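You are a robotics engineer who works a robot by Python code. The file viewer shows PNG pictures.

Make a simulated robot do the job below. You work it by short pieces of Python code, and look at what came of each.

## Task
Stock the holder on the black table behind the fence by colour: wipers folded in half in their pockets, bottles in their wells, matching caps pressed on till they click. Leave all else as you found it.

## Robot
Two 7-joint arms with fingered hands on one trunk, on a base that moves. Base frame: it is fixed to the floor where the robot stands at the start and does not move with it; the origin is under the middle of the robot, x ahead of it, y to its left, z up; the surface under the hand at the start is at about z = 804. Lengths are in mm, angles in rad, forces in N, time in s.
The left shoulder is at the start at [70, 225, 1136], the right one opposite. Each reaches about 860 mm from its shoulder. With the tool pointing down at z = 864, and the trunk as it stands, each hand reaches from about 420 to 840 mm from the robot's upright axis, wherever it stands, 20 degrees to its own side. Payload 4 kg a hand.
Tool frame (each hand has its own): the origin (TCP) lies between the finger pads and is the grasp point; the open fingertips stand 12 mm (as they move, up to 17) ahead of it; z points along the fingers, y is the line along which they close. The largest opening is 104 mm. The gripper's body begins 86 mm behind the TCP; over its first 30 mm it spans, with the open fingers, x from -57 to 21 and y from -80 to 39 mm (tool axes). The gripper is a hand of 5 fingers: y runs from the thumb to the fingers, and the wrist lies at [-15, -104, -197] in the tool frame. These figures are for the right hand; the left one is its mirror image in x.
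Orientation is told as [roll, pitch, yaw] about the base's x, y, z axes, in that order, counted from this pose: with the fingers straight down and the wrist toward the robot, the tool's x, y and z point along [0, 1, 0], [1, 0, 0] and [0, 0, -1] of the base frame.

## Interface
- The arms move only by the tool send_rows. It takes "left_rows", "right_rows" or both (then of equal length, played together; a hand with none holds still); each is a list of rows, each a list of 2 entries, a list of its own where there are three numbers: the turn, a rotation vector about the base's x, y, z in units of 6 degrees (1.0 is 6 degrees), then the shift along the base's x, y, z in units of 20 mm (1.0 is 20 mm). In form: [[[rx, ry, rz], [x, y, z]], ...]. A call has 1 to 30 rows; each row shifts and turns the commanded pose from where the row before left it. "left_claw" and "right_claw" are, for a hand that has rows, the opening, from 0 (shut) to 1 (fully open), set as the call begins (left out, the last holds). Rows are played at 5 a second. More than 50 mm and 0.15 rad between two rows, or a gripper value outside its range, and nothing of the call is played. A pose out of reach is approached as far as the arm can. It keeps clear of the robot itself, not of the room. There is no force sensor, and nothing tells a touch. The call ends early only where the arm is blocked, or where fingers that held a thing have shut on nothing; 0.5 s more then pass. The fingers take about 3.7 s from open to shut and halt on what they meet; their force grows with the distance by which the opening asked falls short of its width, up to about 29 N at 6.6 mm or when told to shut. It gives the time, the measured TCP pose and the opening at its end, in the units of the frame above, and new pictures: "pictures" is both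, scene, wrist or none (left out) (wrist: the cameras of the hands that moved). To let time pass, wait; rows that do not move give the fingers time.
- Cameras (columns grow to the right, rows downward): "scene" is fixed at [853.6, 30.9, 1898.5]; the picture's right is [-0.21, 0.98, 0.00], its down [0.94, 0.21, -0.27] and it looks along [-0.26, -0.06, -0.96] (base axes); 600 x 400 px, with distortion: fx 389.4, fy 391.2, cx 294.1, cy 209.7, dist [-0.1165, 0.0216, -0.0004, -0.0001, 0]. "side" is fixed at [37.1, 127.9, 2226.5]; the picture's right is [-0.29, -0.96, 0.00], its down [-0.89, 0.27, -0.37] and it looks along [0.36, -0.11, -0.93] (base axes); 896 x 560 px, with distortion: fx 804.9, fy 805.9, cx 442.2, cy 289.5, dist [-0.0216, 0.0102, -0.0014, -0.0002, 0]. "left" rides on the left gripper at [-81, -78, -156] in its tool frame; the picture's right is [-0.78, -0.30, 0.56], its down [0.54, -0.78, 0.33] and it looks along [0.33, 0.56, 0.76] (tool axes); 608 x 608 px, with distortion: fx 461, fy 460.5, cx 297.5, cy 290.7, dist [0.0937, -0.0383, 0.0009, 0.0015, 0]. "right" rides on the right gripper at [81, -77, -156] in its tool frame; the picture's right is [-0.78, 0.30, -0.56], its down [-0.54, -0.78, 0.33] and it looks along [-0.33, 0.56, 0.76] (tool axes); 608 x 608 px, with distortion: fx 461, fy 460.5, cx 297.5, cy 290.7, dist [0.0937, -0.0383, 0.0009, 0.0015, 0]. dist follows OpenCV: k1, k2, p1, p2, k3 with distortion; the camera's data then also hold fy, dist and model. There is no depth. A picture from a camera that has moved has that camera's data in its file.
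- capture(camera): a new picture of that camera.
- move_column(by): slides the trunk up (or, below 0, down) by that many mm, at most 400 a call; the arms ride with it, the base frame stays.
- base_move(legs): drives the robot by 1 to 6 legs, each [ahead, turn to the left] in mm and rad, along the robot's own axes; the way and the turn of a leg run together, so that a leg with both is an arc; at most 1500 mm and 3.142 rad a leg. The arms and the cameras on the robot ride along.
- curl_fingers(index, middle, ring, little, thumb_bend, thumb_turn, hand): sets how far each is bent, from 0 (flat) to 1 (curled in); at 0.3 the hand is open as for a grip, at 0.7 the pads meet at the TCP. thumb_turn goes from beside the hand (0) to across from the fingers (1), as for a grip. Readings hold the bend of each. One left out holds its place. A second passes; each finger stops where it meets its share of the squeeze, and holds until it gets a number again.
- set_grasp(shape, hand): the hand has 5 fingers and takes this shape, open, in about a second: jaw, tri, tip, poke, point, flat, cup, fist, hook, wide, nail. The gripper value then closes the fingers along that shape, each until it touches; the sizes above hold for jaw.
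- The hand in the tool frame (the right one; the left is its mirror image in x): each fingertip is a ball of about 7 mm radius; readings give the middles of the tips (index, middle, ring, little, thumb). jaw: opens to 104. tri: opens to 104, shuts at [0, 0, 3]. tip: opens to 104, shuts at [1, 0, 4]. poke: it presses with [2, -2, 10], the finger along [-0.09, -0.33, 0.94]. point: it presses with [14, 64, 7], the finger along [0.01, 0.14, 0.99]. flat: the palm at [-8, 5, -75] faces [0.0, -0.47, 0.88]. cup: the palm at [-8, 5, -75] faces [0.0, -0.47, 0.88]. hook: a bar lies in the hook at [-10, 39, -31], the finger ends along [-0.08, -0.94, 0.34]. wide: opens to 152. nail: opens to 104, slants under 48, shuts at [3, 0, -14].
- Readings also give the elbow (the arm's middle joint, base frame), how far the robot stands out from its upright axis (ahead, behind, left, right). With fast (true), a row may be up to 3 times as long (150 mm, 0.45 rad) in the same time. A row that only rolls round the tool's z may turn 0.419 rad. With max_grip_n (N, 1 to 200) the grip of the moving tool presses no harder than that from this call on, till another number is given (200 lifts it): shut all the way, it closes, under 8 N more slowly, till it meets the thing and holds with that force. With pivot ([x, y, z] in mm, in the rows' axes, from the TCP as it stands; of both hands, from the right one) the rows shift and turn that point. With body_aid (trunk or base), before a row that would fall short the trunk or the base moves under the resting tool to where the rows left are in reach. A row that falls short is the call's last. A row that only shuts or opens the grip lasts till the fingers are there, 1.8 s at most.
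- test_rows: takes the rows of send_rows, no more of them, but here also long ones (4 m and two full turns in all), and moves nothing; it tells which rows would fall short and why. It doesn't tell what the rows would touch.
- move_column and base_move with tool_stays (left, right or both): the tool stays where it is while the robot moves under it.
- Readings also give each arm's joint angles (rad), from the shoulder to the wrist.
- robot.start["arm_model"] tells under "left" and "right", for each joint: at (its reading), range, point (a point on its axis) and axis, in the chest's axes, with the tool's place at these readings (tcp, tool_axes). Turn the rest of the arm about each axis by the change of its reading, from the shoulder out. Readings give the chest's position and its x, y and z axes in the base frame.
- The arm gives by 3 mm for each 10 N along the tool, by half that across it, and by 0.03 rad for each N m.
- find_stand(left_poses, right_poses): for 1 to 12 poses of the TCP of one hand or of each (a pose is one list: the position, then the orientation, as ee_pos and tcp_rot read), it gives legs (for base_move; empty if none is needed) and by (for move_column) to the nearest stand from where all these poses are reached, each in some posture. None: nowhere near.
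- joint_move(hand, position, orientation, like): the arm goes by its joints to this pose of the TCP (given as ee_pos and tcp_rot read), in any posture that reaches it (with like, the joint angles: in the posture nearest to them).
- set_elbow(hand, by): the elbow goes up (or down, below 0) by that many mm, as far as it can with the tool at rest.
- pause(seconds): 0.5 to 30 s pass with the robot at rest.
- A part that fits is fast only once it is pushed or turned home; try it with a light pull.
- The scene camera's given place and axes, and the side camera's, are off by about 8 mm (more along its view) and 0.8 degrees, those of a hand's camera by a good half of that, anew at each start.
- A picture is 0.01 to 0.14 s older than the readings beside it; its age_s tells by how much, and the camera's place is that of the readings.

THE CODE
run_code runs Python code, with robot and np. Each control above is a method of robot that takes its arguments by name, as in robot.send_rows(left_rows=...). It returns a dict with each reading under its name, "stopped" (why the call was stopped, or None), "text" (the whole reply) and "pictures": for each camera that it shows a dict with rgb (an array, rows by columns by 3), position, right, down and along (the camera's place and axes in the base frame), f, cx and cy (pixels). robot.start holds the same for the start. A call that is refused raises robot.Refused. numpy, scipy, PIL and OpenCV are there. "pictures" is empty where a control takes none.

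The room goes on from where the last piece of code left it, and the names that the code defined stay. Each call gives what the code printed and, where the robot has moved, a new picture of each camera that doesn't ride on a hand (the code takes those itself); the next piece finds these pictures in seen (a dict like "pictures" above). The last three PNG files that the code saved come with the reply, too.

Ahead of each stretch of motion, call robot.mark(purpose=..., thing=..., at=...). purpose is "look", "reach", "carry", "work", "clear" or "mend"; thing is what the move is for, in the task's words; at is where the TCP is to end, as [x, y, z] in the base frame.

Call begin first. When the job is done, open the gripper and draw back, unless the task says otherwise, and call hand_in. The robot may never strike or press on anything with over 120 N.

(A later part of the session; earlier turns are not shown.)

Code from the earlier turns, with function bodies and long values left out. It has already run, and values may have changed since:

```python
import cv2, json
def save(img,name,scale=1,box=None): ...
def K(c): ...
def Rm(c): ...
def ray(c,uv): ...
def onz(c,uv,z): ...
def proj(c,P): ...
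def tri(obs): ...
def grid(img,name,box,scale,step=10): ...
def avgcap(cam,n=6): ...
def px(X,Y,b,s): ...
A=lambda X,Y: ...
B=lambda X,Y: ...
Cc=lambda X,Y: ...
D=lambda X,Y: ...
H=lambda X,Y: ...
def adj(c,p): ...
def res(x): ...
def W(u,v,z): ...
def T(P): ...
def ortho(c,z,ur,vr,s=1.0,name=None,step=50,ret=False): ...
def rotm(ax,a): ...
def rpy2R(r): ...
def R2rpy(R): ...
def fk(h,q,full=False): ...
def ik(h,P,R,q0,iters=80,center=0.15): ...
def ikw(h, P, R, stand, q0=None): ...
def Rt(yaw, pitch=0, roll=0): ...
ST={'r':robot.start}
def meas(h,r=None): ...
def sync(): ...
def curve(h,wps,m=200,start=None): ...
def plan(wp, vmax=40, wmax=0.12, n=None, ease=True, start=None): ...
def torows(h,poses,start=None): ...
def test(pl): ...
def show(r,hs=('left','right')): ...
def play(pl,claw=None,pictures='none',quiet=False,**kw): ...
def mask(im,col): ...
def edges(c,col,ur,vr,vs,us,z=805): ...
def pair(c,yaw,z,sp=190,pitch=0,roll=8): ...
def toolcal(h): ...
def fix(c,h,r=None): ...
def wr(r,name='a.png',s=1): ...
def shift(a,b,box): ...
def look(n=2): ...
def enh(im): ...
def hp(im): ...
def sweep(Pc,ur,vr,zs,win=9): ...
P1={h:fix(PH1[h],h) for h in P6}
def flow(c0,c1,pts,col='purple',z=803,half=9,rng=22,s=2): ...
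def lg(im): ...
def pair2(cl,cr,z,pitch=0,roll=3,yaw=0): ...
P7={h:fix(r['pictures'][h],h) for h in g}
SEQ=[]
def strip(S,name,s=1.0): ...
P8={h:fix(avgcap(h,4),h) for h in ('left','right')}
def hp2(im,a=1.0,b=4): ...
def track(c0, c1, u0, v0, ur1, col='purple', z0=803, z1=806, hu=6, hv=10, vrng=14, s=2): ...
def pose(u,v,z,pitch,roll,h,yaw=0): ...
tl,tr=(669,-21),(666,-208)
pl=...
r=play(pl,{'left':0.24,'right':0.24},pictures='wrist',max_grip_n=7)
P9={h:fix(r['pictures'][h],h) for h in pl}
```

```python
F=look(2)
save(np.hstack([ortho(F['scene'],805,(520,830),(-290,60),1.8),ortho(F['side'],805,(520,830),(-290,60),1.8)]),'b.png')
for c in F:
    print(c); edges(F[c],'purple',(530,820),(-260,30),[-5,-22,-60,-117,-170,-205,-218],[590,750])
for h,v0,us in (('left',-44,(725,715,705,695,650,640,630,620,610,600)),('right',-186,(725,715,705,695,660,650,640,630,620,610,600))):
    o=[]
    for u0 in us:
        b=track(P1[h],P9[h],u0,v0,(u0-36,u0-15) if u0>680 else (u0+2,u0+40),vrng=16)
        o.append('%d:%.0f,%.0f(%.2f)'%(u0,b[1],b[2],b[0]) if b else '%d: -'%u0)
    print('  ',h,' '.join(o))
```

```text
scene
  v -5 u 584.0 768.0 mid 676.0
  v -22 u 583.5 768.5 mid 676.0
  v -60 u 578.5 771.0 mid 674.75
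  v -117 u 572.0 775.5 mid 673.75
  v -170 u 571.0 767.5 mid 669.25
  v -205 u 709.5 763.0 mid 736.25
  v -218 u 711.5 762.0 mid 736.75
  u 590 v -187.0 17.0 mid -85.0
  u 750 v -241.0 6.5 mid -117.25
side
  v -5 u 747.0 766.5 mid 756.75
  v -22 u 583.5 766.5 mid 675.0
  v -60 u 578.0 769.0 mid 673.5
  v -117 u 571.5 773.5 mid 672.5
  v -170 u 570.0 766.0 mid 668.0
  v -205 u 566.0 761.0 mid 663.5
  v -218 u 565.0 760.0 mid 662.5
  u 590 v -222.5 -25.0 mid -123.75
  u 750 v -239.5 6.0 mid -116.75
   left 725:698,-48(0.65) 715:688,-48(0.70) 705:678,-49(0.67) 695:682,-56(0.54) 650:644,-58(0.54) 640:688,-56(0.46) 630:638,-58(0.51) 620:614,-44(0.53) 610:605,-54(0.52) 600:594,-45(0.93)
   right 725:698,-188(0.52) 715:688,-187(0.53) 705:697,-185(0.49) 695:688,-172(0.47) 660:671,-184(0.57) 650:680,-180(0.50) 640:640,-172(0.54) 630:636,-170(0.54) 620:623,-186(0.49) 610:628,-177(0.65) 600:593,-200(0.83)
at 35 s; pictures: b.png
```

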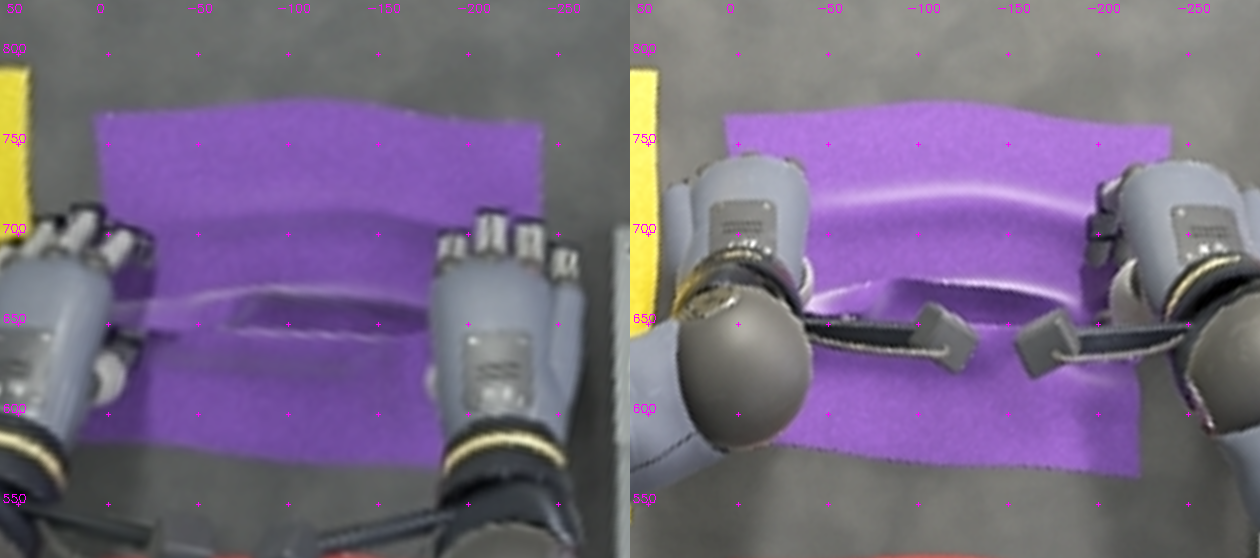

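```python
robot.mark(purpose='mend',thing='purple wiper',at=W(663,-207,811).round().tolist())
pl={'right':[pose(u,-207,z,pt,6,'right') for u,z,pt in ((666,819,4),(665,826,3.5),(664,828,3),(663,828,2.5),(663,826,2),(663,821,2),(663,815,2),(663,811.5,2))]}
r=play(pl,{'right':0.58})
g={'left':pose(669.5,-21,811.5,1.4,5,'left'),'right':pose(663,-207,811.5,1.2,6,'right')}
r=play(plan({h:[g[h]] for h in g},n=9,ease=False),{'left':0.8,'right':0.97},pictures='wrist')
for h in g: print(r[h+'_bend'],r[h+'_fingertips'])
P10={h:fix(r['pictures'][h],h) for h in g}
save(np.hstack([ortho(P10[h],805,(560,830),(-290,60),1.9) for h in P8]),'c.png')
F=look(2)
save(np.hstack([ortho(F['scene'],805,(520,830),(-290,60),1.8),ortho(F['side'],805,(520,830),(-290,60),1.8)]),'b.png')
for c in F:
    print(c); edges(F[c],'purple',(525,820),(-260,30),[-5,-22,-60,-117,-170,-205,-218],[590,750])
```

```text
t 36.8 stopped None base [0.7, -0.3, 0.001] chest z 1136.2
  right T [ 663.2 -207.   813.7] off [0.2 0.  2.2] rot off [ 0.1 -0.1  0. ] w 61.4 q [1.255, 0.012, -1.408, 0.866, 0.986, -0.829, 0.553] elbow [ 264. -350. 1037.]
t 39.0 stopped None base [0.8, -0.3, 0.001] chest z 1136.0
  left T [669.8 -20.3 813.2] off [0.3 0.7 1.7] rot off [ 0.1  0.1 -0.1] w 80.1 q [0.803, 0.728, -0.887, 1.686, 0.457, -1.377, 1.183] elbow [419. 285. 967.]
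  right T [ 663.1 -207.   812.2] off [ 0.1 -0.   0.7] rot off [-0.2  0.   0. ] w 93.0 q [1.258, 0.0, -1.407, 0.845, 1.002, -0.845, 0.536] elbow [ 265. -346. 1038.]
[0.41, 0.41, 0.44, 0.44, 0.38, 0.98] [[-5.5, 44.8, 5.1], [11.2, 44.6, 3.5], [26.4, 42.4, -0.1], [42.0, 44.6, -13.1], [-0.4, -49.8, 2.5]]
[0.33, 0.31, 0.31, 0.34, 0.37, 0.97] [[6.6, 53.1, 5.1], [-11.9, 58.2, 4.4], [-28.2, 57.3, 1.7], [-43.2, 53.1, -16.6], [1.4, -55.3, 2.4]]
scene
  v -5 u 550.0 767.0 mid 658.5
  v -22 u 553.5 767.0 mid 660.25
  v -60 u 568.0 770.0 mid 669.0
  v -117 u 568.5 774.0 mid 671.25
  v -170 u 559.5 767.0 mid 663.25
  v -205 u 726.5 759.5 mid 743.0
  v -218 u 728.0 757.0 mid 742.5
  u 590 v -185.0 8.5 mid -88.25
  u 750 v -240.0 4.0 mid -118.0
side
  v -5 u 549.0 765.5 mid 657.25
  v -22 u 554.0 765.5 mid 659.75
  v -60 u 568.0 768.0 mid 668.0
  v -117 u 568.0 772.5 mid 670.25
  v -170 u 559.0 764.5 mid 661.75
  v -205 u 553.0 757.0 mid 655.0
  v -218 u 552.0 754.0 mid 653.0
  u 590 v -222.0 6.5 mid -107.75
  u 750 v -222.0 -14.5 mid -118.25
at 43 s; pictures: scene, side, c.png, b.png
```

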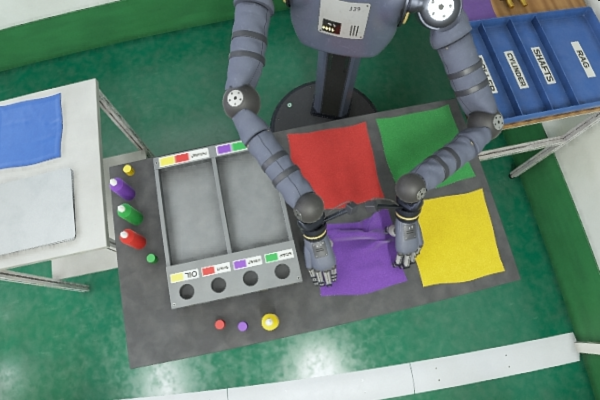

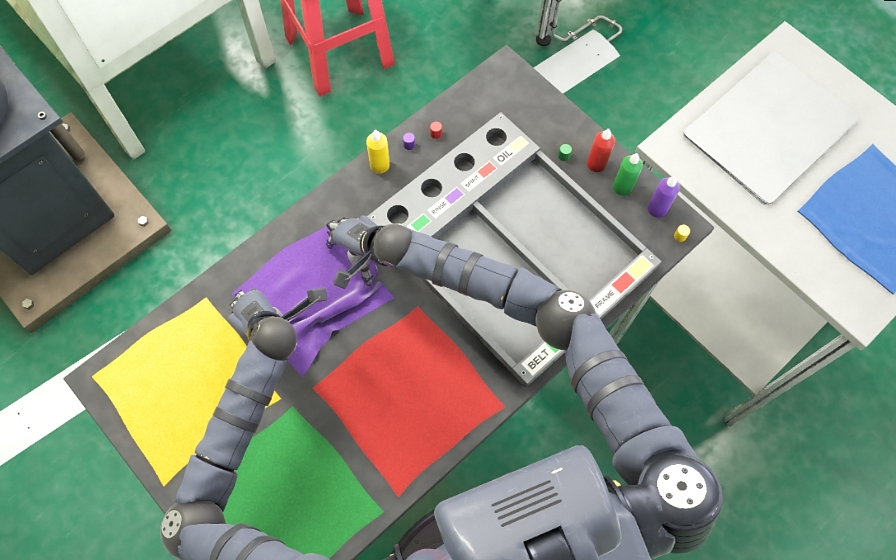

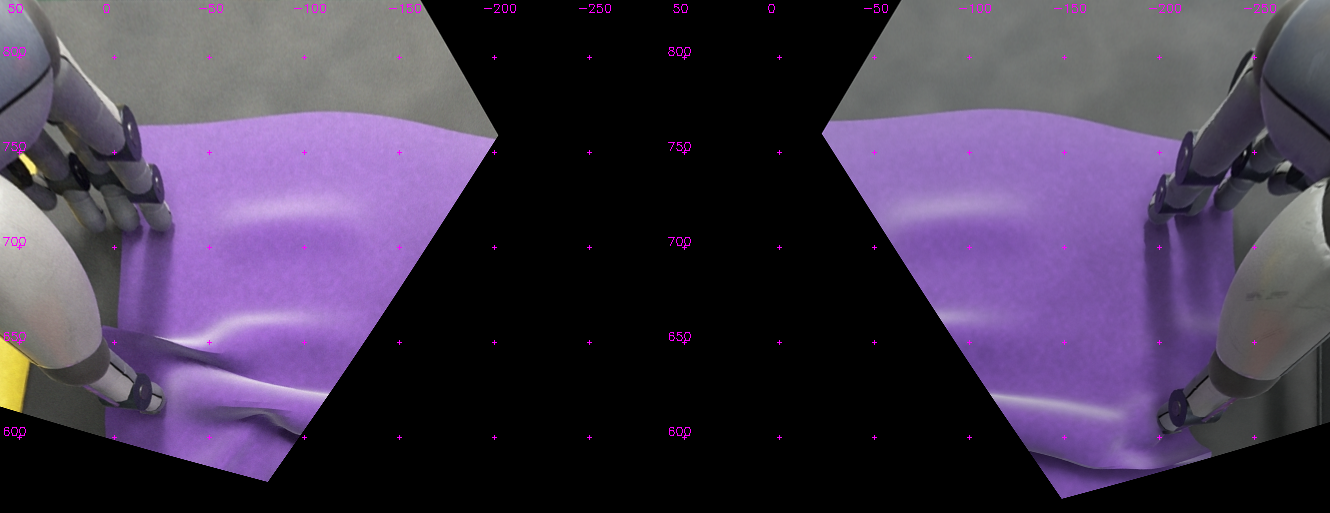

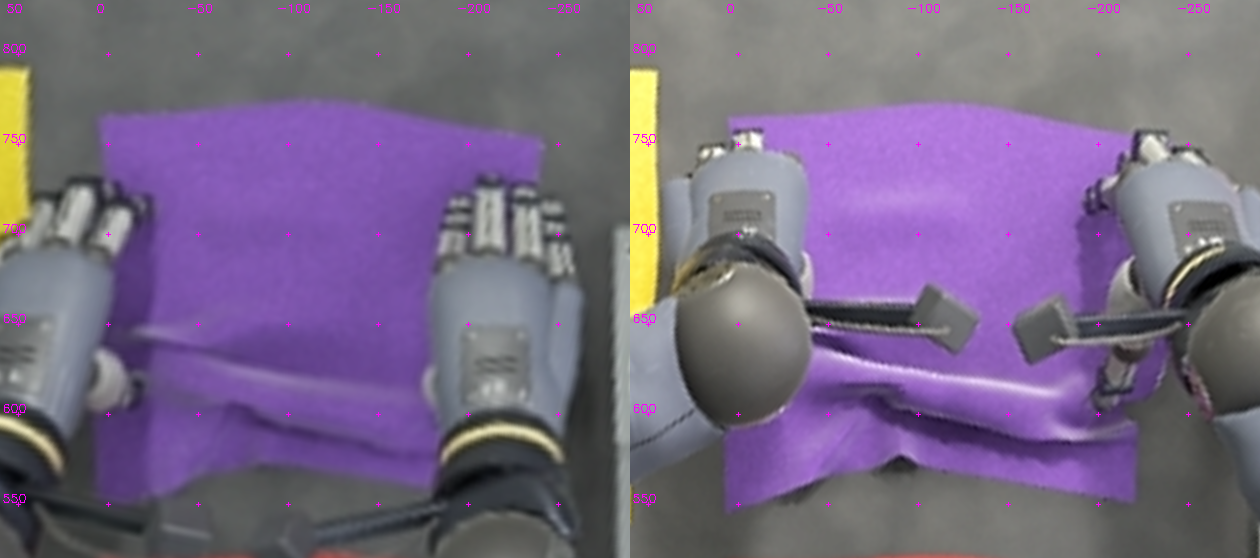

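```python
robot.mark(purpose='mend',thing='purple wiper',at=W(638,-202,810).round().tolist())
gl=lambda z:pose(655,-25,z,2.5,3,'left',-7); gr=lambda z:pose(638,-202,z,2.5,3,'right',7)
up={'left':pose(668,-21.5,819,1.6,4.5,'left',-1),'right':pose(660,-206,819,1.4,5.5,'right',1)}
mid={'left':gl(819),'right':gr(819)}
p2=plan({h:[mid[h]] for h in mid},n=8,ease=False,start=up)
pl={'left':[up['left']]+p2['left']+[gl(814),gl(810)],'right':[up['right']]+p2['right']+[gr(814),gr(810)]}
r=play(pl,{'left':0.29,'right':0.44},pictures='wrist',max_grip_n=16)
for h in g: print(r[h+'_bend'],r[h+'_fingertips'])
P11={h:fix(r['pictures'][h],h) for h in g}
save(np.hstack([ortho(P11[h],805,(540,800),(-290,60),1.9) for h in P8]),'c.png')
save(np.hstack([P11['left']['rgb'][200:540,160:500],P11['right']['rgb'][200:540,110:450]]),'a.png',2)
```

```text
t 44.9 stopped stopped in row 6 (left hand): the held thing left the tool; the commanded pose is now the measured one base [0.7, -0.3, 0.001] chest z 1135.7
  left T [661.5 -23.  817.1] off [6.5 2.  7.1] rot off [-0.7  0.3  2.6] w 29.9 q [0.803, 0.745, -0.895, 1.728, 0.468, -1.372, 1.134] elbow [419. 289. 969.]
  right T [ 648.6 -204.3  817.2] off [10.6 -2.3  7.2] rot off [ 0.4  1.1 -2.6] w 43.6 q [1.274, 0.065, -1.45, 0.977, 1.007, -0.85, 0.534] elbow [ 258. -367. 1042.]
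clock: 44.9
left_ee_pos: [611.5, 253.4, 817.1]
left_tcp_rot: [-0.063, -0.035, 0.352]
left_width: 29.9
left_shape: jaw
left_bend: [0.59, 0.59, 0.59, 0.58, 0.58, 1.0]
left_fingertips: [[-6.4, 20.5, 3.5], [11.1, 20.9, 4.0], [27.2, 21.8, 0.3], [42.3, 25.3, -11.9], [-0.4, -23.0, 1.9]]
left_joint angles: [0.803, 0.745, -0.895, 1.728, 0.468, -1.372, 1.134]
left_elbow: [261.0, 437.0, 969.0]
right_ee_pos: [674.9, 83.1, 817.2]
right_tcp_rot: [0.068, -0.031, 0.504]
right_width: 43.6
right_shape: jaw
right_bend: [0.55, 0.54, 0.55, 0.55, 0.53, 1.0]
right_fingertips: [[5.8, 26.9, 4.3], [-10.9, 28.3, 3.4], [-27.3, 27.3, 0.4], [-42.5, 28.8, -12.7], [-0.2, -27.3, 2.0]]
right_joint angles: [1.274, 0.065, -1.45, 0.977, 1.007, -0.85, 0.534]
right_elbow: [387.0, -227.0, 1042.0]
left joints allow a turn about the tool's z of: [2.793, -2.618]
right joints allow a turn about the tool's z of: [1.047, -0.698]
trunk travel left (down, up): [-631.0, 309.0]
robot x, y, heading: [0.7, -0.3, 0.001]
stands out: [740.0, 270.0, 520.0, 310.0]
chest position: [0.2, 0.2, 1135.7]
chest axes: [[1.0, 0.0001, -0.0002], [-0.0001, 1.0, -0.0002], [0.0002, 0.0002, 1.0]]
stopped in row 6 (left hand): the held thing left the tool; the commanded pose is now the measured one
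[0.59, 0.59, 0.59, 0.58, 0.58, 1.0] [[-6.4, 20.5, 3.5], [11.1, 20.9, 4.0], [27.2, 21.8, 0.3], [42.3, 25.3, -11.9], [-0.4, -23.0, 1.9]]
[0.55, 0.54, 0.55, 0.55, 0.53, 1.0] [[5.8, 26.9, 4.3], [-10.9, 28.3, 3.4], [-27.3, 27.3, 0.4], [-42.5, 28.8, -12.7], [-0.2, -27.3, 2.0]]
at 45 s; pictures: scene, side, c.png, a.png
```

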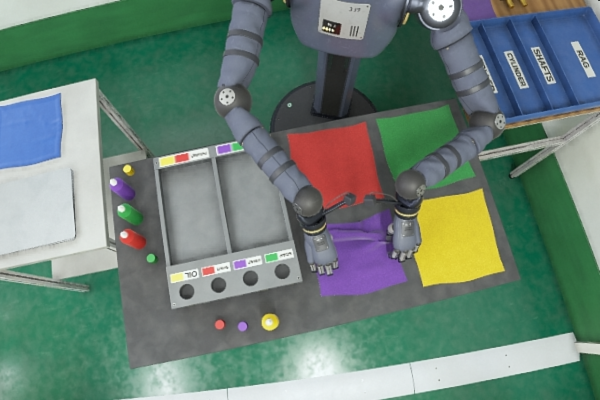

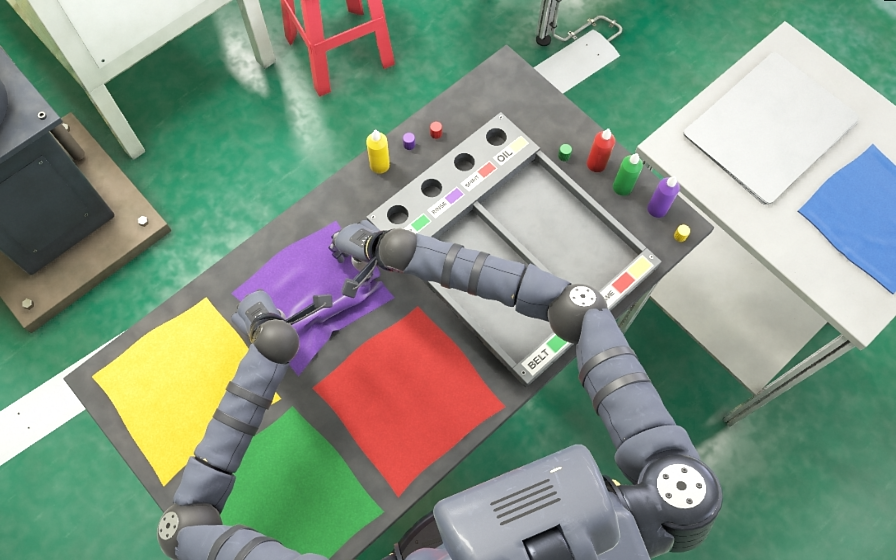

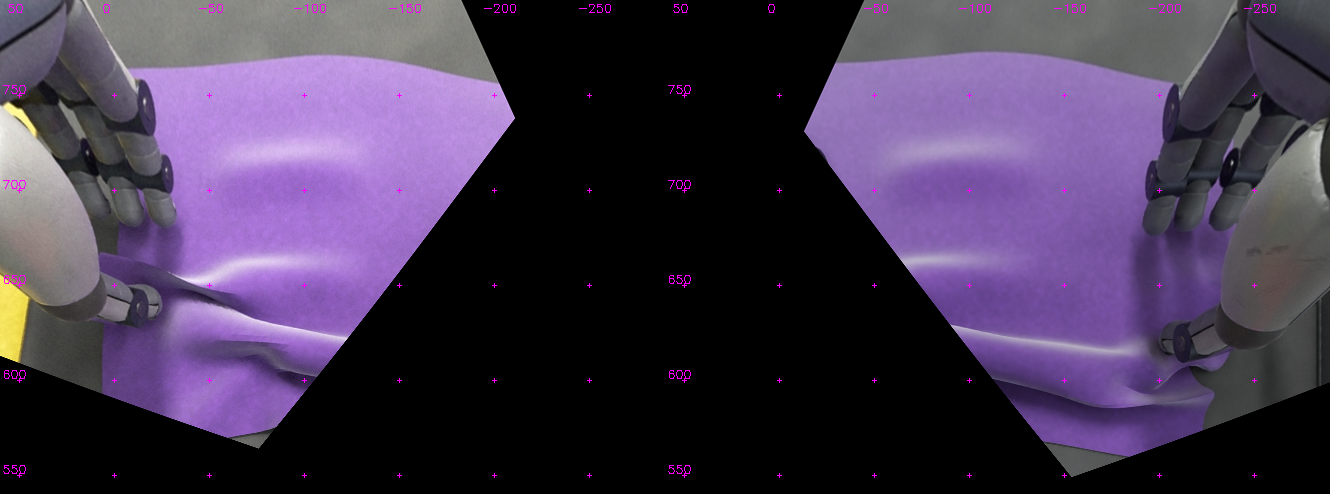

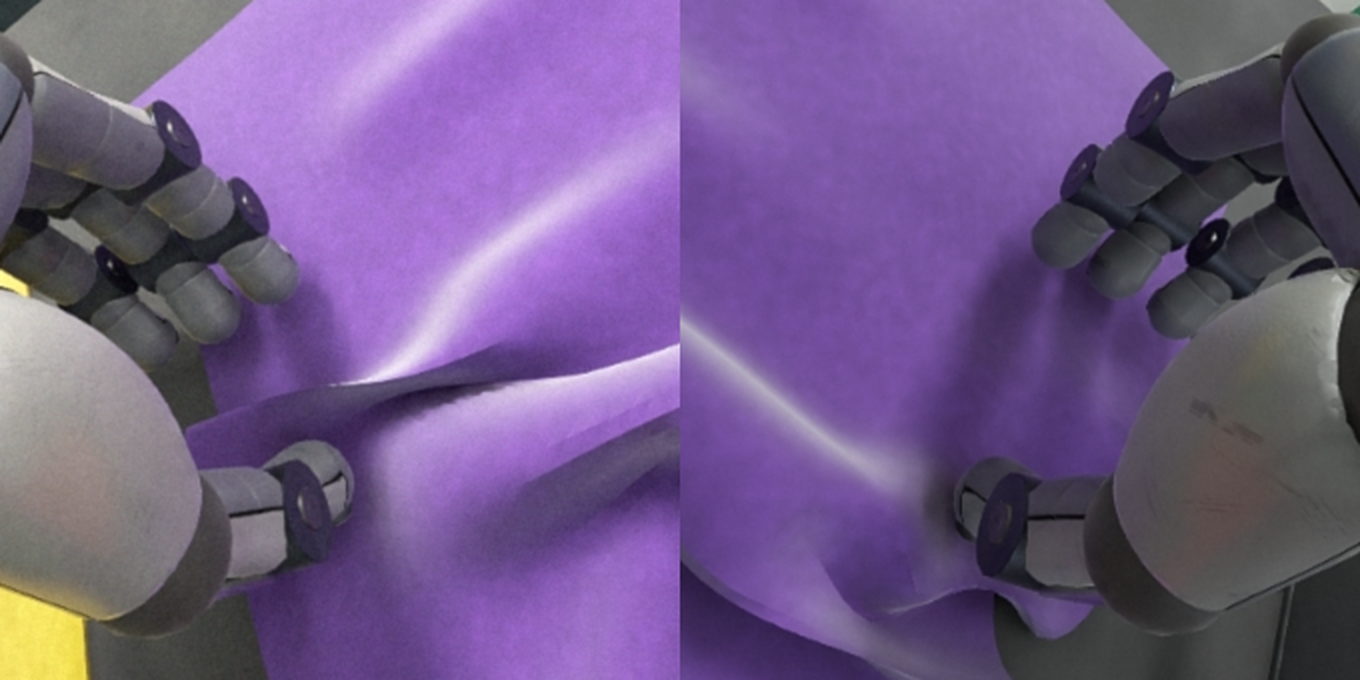

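```python
sync()
for h,v0,us in (('left',-46,(745,725,715,705,695,685,630,620,610)),('right',-178,(745,725,715,705,695,685,675,665,655))):
    o=[]
    for u0 in us:
        b=track(P1[h],P11[h],u0,v0,(u0-48,u0-18) if u0>650 else (u0-10,u0+20),vrng=10)
        o.append('%d:%.0f,%.0f(%.2f)'%(u0,b[1],b[2],b[0]) if b else '%d: -'%u0)
    print('  ',h,' '.join(o))
F=look(1)
save(np.hstack([ortho(F['scene'],805,(520,830),(-290,60),1.8),ortho(F['side'],805,(520,830),(-290,60),1.8)]),'b.png')
```

```text
left 745:713,-52(0.55) 725:694,-52(0.60) 715:684,-52(0.66) 705:674,-52(0.69) 695:666,-52(0.60) 685:660,-47(0.45) 630:646,-46(0.42) 620:624,-41(0.48) 610:595,-56(0.45)
   right 745:706,-178(0.66) 725:687,-178(0.73) 715:678,-178(0.70) 705:668,-177(0.65) 695:658,-176(0.66) 685:648,-176(0.75) 675:639,-176(0.70) 665:630,-175(0.79) 655:602,-186(0.55)
at 45 s; pictures: b.png
```

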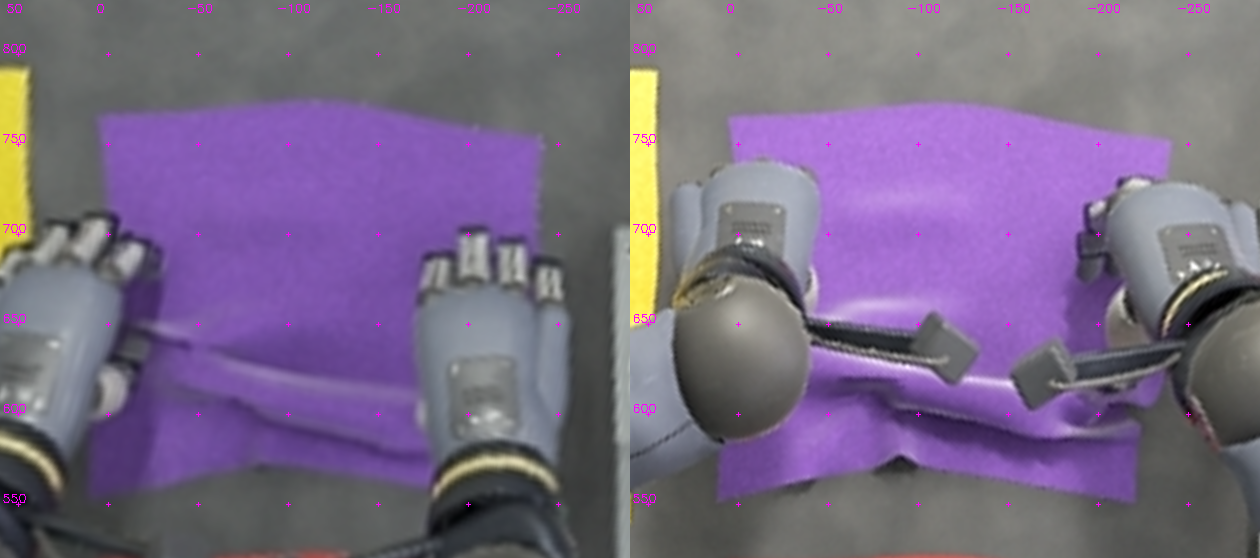

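```python
gl=lambda z:pose(661.5,-24,z,2.5,3,'left',-5); gr=lambda z,u=637:pose(u,-203,z,2.5,3,'right',6)
pl={'left':[gl(817),gl(817),gl(814),gl(810.5)],'right':[gr(820,645),gr(819,638),gr(814),gr(810.5)]}
r=play(pl)
robot.mark(purpose='reach',thing='purple wiper',at=gr(810.5)[0].round().tolist())
r=robot.curl_fingers(index=0.7,middle=0.7,ring=0.7,little=0.7,thumb_bend=0.7,hand='right'); ST['r']=r; show(r)
print(r['right_bend'],r['right_fingertips'])
P12={h:fix(robot.capture(camera=h)['pictures'][h],h) for h in g}
save(np.hstack([P12['left']['rgb'][200:540,160:500],P12['right']['rgb'][200:540,110:450]]),'a.png',2)
```

```text
t 46.2 stopped None base [0.7, -0.3, 0.001] chest z 1135.9
  left T [660.7 -24.3 814.1] off [-0.8 -0.3  3.6] rot off [-0.2 -0.1  0.2] w 30.4 q [0.798, 0.742, -0.902, 1.726, 0.45, -1.36, 1.133] elbow [417. 289. 967.]
  right T [ 637.  -202.8  814.7] off [-0.   0.2  4.2] rot off [ 0.2  0.  -0. ] w 45.6 q [1.26, 0.105, -1.459, 1.059, 0.969, -0.846, 0.559] elbow [ 251. -378. 1037.]
t 47.5 stopped None base [0.8, -0.3, 0.001] chest z 1135.7
  left T [662.  -24.3 814. ] off [ 0.5 -0.3  3.5] rot off [-0.2 -0.1  0.2] w 31.9 q [0.799, 0.74, -0.901, 1.723, 0.452, -1.36, 1.131] elbow [418. 289. 967.]
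  right T [ 638.5 -202.3  814.4] off [1.5 0.7 3.9] rot off [ 0.4 -0.5 -0. ] w 9.5 q [1.258, 0.105, -1.459, 1.061, 0.96, -0.84, 0.565] elbow [ 251. -378. 1037.]
[0.62, 0.62, 0.67, 0.7, 0.69, 1.0] [[5.8, 14.9, 6.0], [-11.0, 15.1, 6.4], [-28.0, 10.4, 0.4], [-42.2, 9.9, -11.5], [3.1, -8.8, 2.3]]
at 48 s; pictures: scene, side, a.png
```

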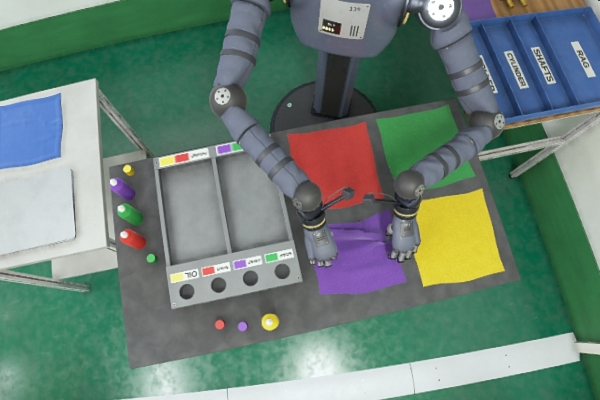

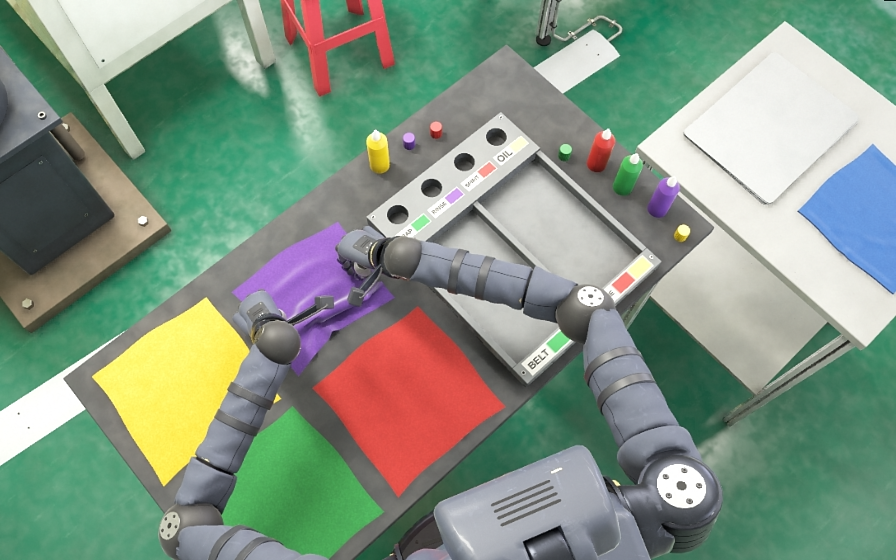

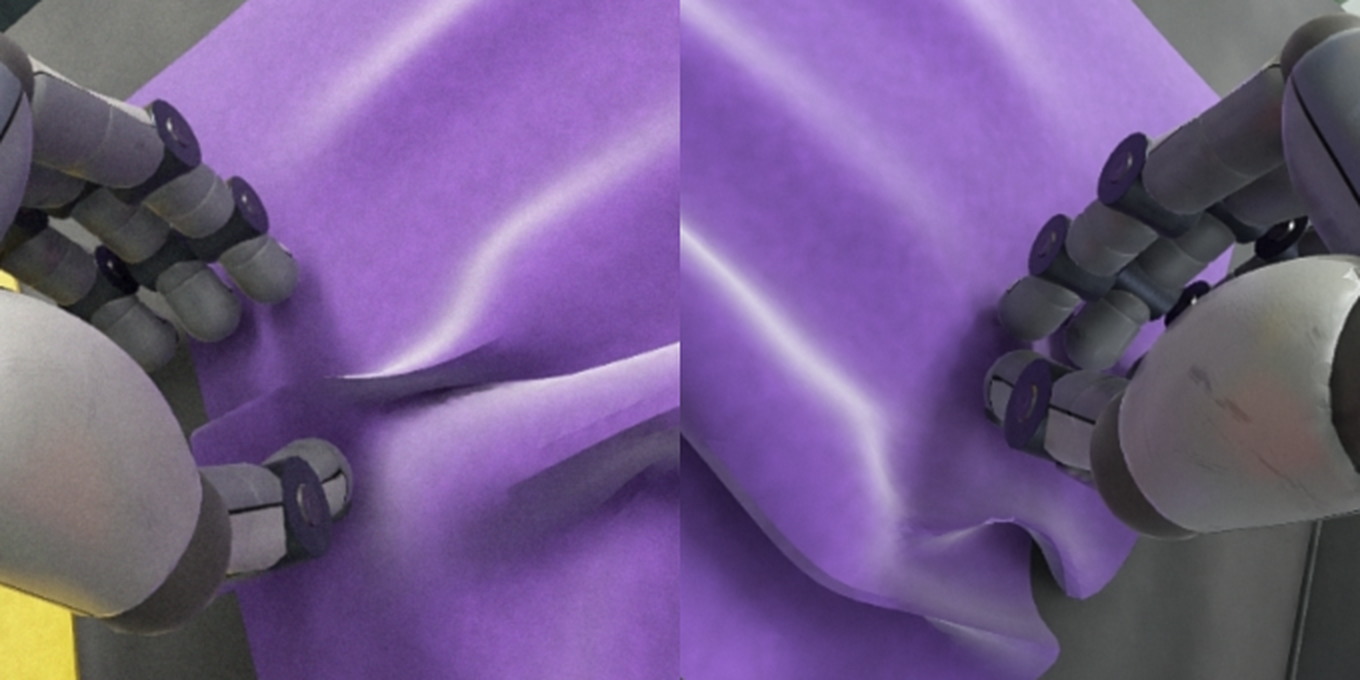

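```python
robot.mark(purpose='mend',thing='purple wiper',at=W(676,-203,813).round().tolist())
gr=lambda u,z,pt=5:pose(u,-203,z,pt,3,'right',5)
gl=lambda z,pt:pose(661.5,-24,z,pt,3,'left',-5)
pl={'right':[gr(638,819,3),gr(639,822,4),gr(640,823),gr(641,823),gr(641.5,823),gr(641.5,822),gr(641.5,819),gr(641.5,815),gr(641.5,812.8)],
    'left':[gl(811.5,2)]*9}
r=play(pl,{'right':0.43,'left':0},pictures='wrist',max_grip_n=8)
for h in g: print(r[h+'_bend'],r[h+'_fingertips'])
S=[{h:fix(r['pictures'][h],h) for h in g}]
if not r['stopped']:
    r=play({'right':[gr(u,812.8) for u in (645,651,658,665,672,677)]},pictures='wrist')
    print(r['right_bend'],r['right_fingertips'])
    S.append({h:fix(robot.capture(camera=h)['pictures'][h],h) for h in g})
else: sync()
strip(S,'a.png',1.5)
```

```text
t 50.0 stopped None base [0.7, -0.3, 0.001] chest z 1135.8
  right T [ 640.6 -202.8  815. ] off [-0.9  0.2  2.2] rot off [ 0.1 -0.2  0. ] w 42.9 q [1.246, 0.117, -1.457, 1.089, 0.895, -0.82, 0.621] elbow [ 248. -381. 1033.]
  left T [660.3 -24.3 813.5] off [-1.2 -0.3  2. ] rot off [-0.2 -0.2  0.2] w 1.0 q [0.799, 0.74, -0.901, 1.723, 0.461, -1.363, 1.127] elbow [418. 289. 968.]
[0.71, 0.71, 0.72, 0.72, 0.65, 1.0] [[-6.2, -0.4, 2.8], [11.2, 2.3, 2.4], [28.1, -0.6, -0.1], [43.1, 1.9, -11.9], [-0.9, -13.2, 3.1]]
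[0.53, 0.53, 0.53, 0.53, 0.54, 1.0] [[6.6, 28.8, 5.0], [-11.0, 28.5, 4.1], [-27.3, 29.9, 0.1], [-42.0, 33.0, -13.3], [-0.4, -30.0, 3.1]]
t 51.9 stopped None base [0.7, -0.3, 0.001] chest z 1135.8
  right T [ 675.4 -202.5  814.4] off [-1.6  0.5  1.6] rot off [-0.  0.  0.] w 42.4 q [1.262, -0.016, -1.424, 0.822, 0.998, -0.766, 0.445] elbow [ 267. -342. 1038.]
[0.53, 0.53, 0.53, 0.53, 0.54, 1.0] [[6.6, 28.8, 5.0], [-11.0, 28.5, 4.1], [-27.3, 29.9, 0.1], [-42.0, 33.0, -13.3], [-0.1, -27.1, 2.1]]
at 52 s; pictures: scene, side, a.png
```

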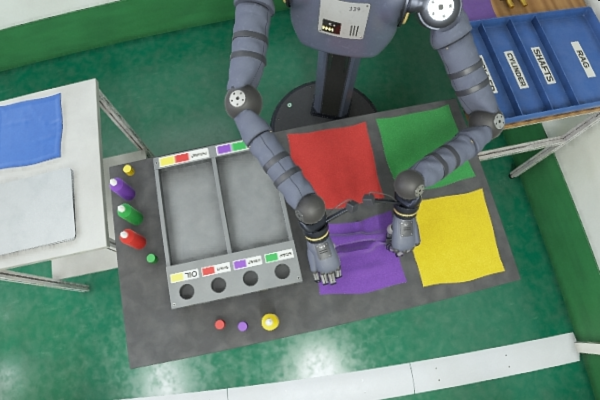

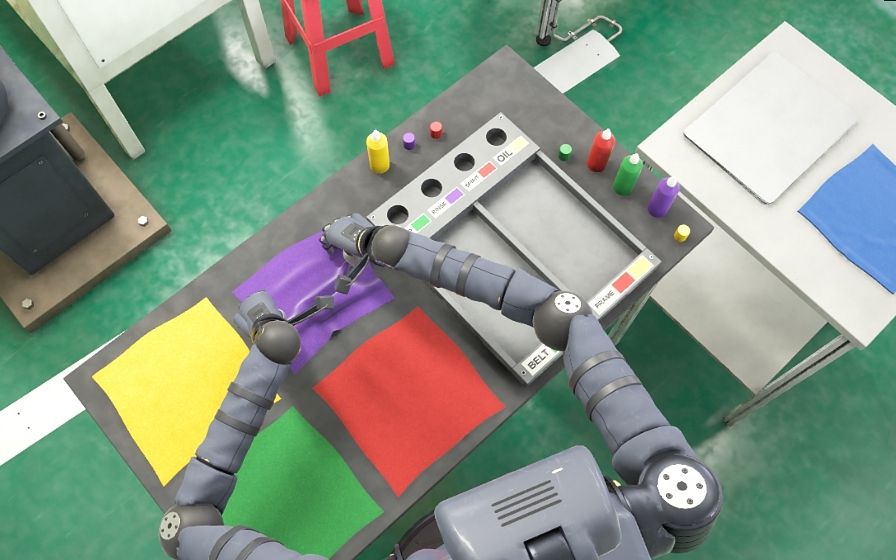

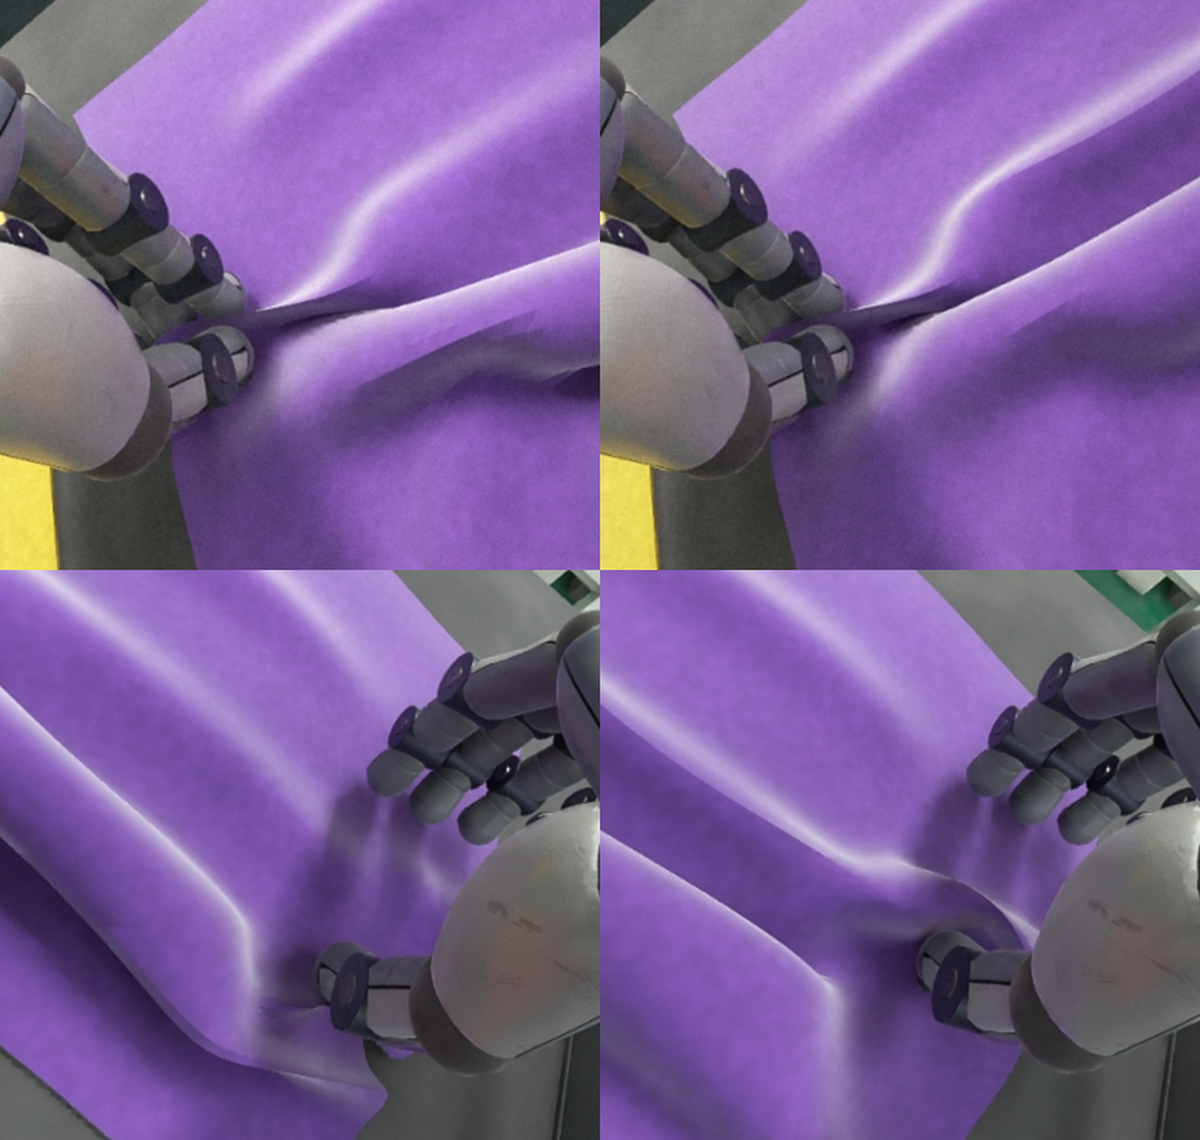

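```python
P13=S[-1]
for h,v0,us in (('left',-46,(745,725,715,705,695,640,630,620,610)),('right',-178,(745,725,715,705,695,685,675,665,655,645,635,625,615))):
    o=[]
    for u0 in us:
        b=track(P1[h],P13[h],u0,v0,(u0-42,u0+(-18 if u0>700 else 10)) if u0>650 else (u0-10,u0+25),vrng=10)
        o.append('%d:%.0f,%.0f(%.2f)'%(u0,b[1],b[2],b[0]) if b else '%d: -'%u0)
    print('  ',h,' '.join(o))
F=look(1)
save(np.hstack([ortho(F['scene'],805,(520,830),(-290,60),1.8),ortho(F['side'],805,(520,830),(-290,60),1.8)]),'b.png')
save(np.hstack([ortho(P13[h],805,(540,800),(-290,60),1.9) for h in P8]),'c.png')
```

```text
left 745:700,-38(0.45) 725:694,-52(0.63) 715:684,-52(0.67) 705:675,-52(0.74) 695:666,-51(0.70) 640:664,-53(0.39) 630:663,-55(0.48) 620:630,-40(0.44) 610:620,-42(0.59)
   right 745:702,-180(0.45) 725:684,-184(0.45) 715:690,-170(0.43) 705:658,-188(0.47) 695:671,-170(0.52) 685:691,-168(0.46) 675:654,-172(0.46) 665:627,-175(0.50) 655:610,-186(0.47) 645:658,-171(0.47) 635:650,-176(0.45) 625:625,-178(0.54) 615:615,-176(0.76)
at 52 s; pictures: b.png, c.png
```

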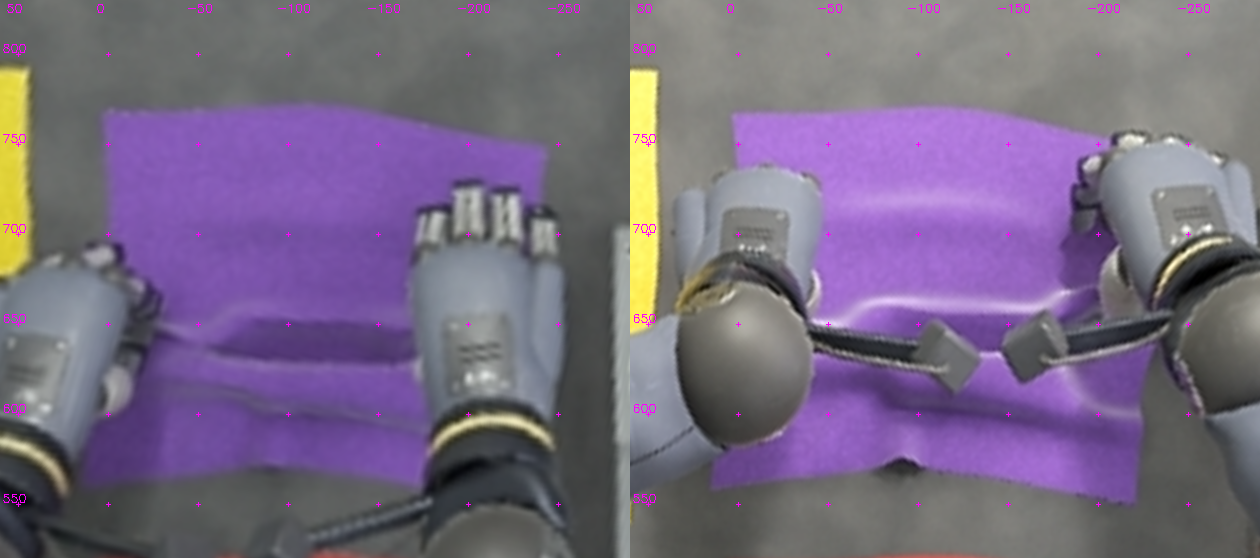

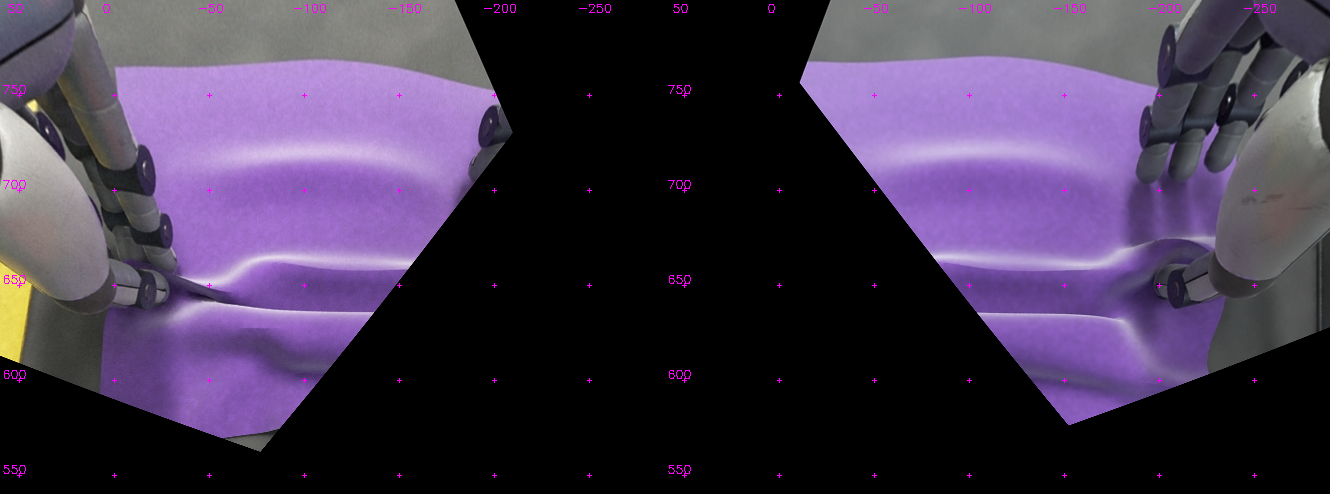

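```python
robot.mark(purpose='mend',thing='purple wiper',at=W(676,-203,813).round().tolist())
r=play({'right':[gr(u,z) for u,z in ((675,820),(668,824),(658,824),(651,821),(650,816),(650,812.5),(653,812.5),(660,812.5),(668,812.5),(675,812.5),(679,812.5))]},pictures='wrist')
print(r['right_bend'],r['right_fingertips'])
P14={h:fix(robot.capture(camera=h)['pictures'][h],h) for h in g}
F=look(1)
save(np.hstack([ortho(F['scene'],805,(520,830),(-290,60),1.8),ortho(F['side'],805,(520,830),(-290,60),1.8)]),'b.png')
save(np.hstack([ortho(P14[h],805,(540,800),(-290,60),1.9) for h in P8]),'c.png')
strip([P14],'a.png',1.5)
```

```text
t 54.7 stopped None base [0.7, -0.3, 0.001] chest z 1136.1
  right T [ 677.6 -202.9  814.2] off [-1.4  0.1  1.7] rot off [-0.  0.  0.] w 42.5 q [1.269, -0.024, -1.438, 0.799, 1.019, -0.754, 0.435] elbow [ 269. -339. 1041.]
[0.53, 0.53, 0.53, 0.53, 0.53, 1.0] [[6.6, 28.8, 5.0], [-11.0, 28.5, 4.1], [-27.3, 29.9, 0.1], [-42.0, 33.0, -13.3], [-0.1, -27.1, 2.1]]
at 55 s; pictures: scene, side, b.png, c.png, a.png
```

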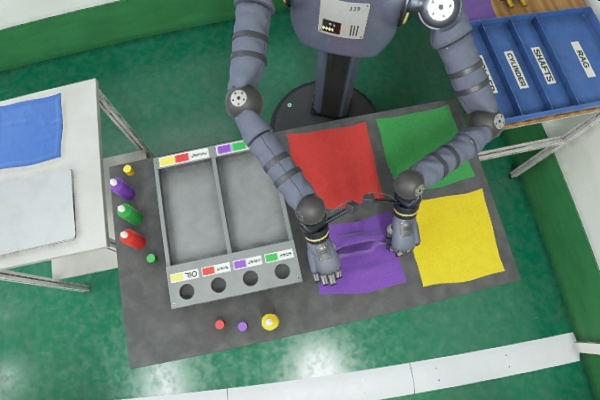

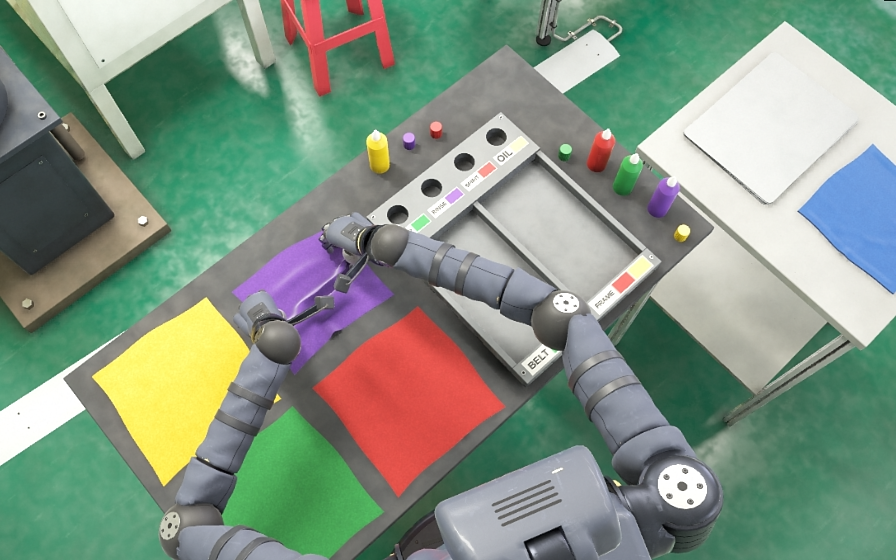

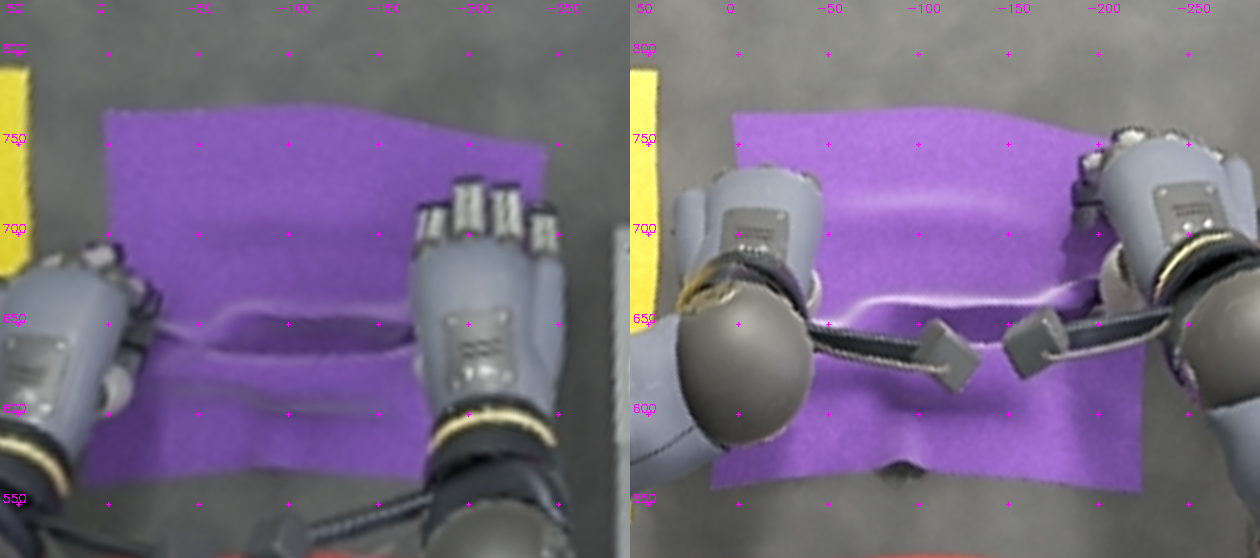

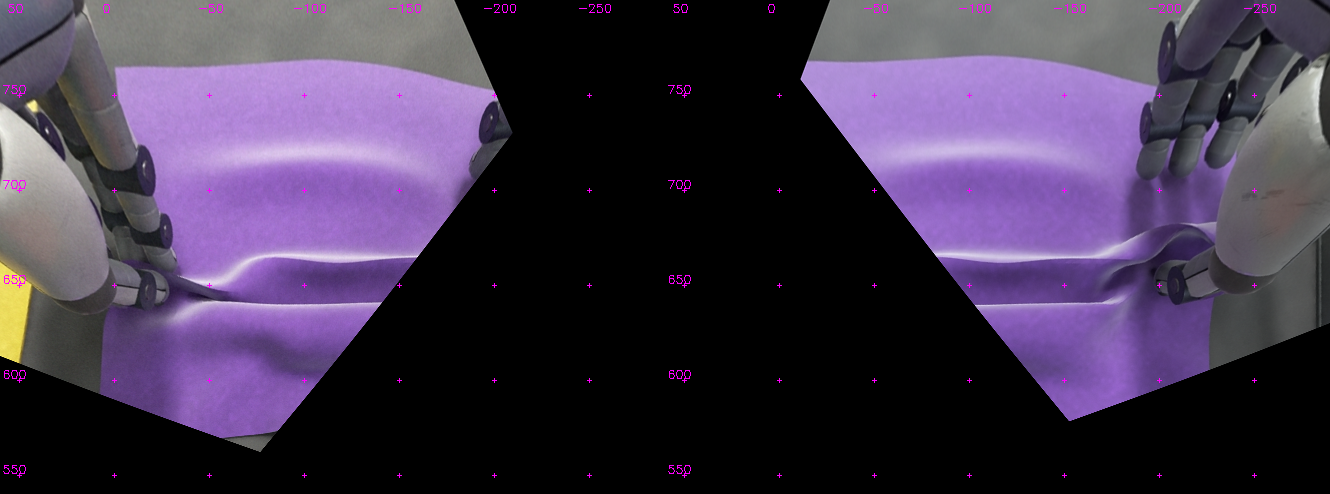

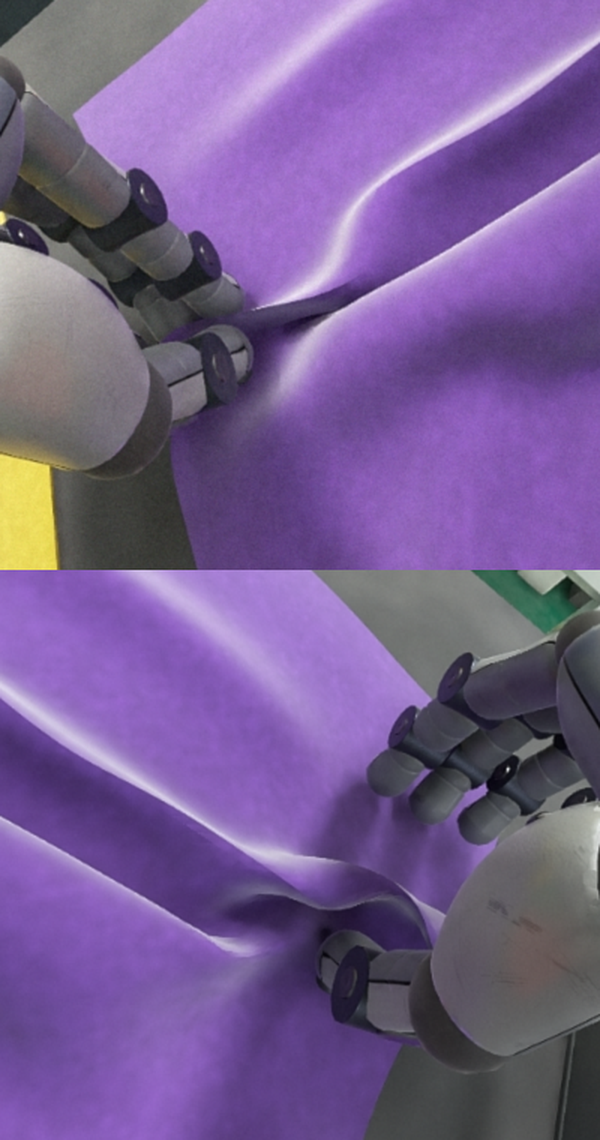

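```python
robot.mark(purpose='reach',thing='purple wiper',at=W(665,-203,813).round().tolist())
r=play({'right':[gr(u,812.6) for u in (676,673.5,671,669,667,666,665,665,665)]},{'right':0},pictures='wrist',max_grip_n=8)
print(r['right_bend'],r['right_fingertips'])
S=[{h:fix(robot.capture(camera=h)['pictures'][h],h) for h in g}]
if r['stopped']: sync()
strip(S,'a.png',1.5)
```

```text
t 56.9 stopped None base [0.7, -0.3, 0.001] chest z 1136.1
  right T [ 665.4 -202.6  814.9] off [0.4 0.4 2.3] rot off [ 0.1 -0.3  0. ] w 0.0 q [1.26, 0.031, -1.449, 0.915, 0.967, -0.775, 0.515] elbow [ 262. -356. 1038.]
[0.68, 0.7, 0.72, 0.72, 0.7, 1.0] [[5.9, 4.3, 4.5], [-11.2, 3.0, 6.9], [-26.7, -0.4, -0.3], [-41.7, 1.8, -11.9], [-1.0, -10.9, 4.3]]
at 57 s; pictures: scene, side, a.png
```

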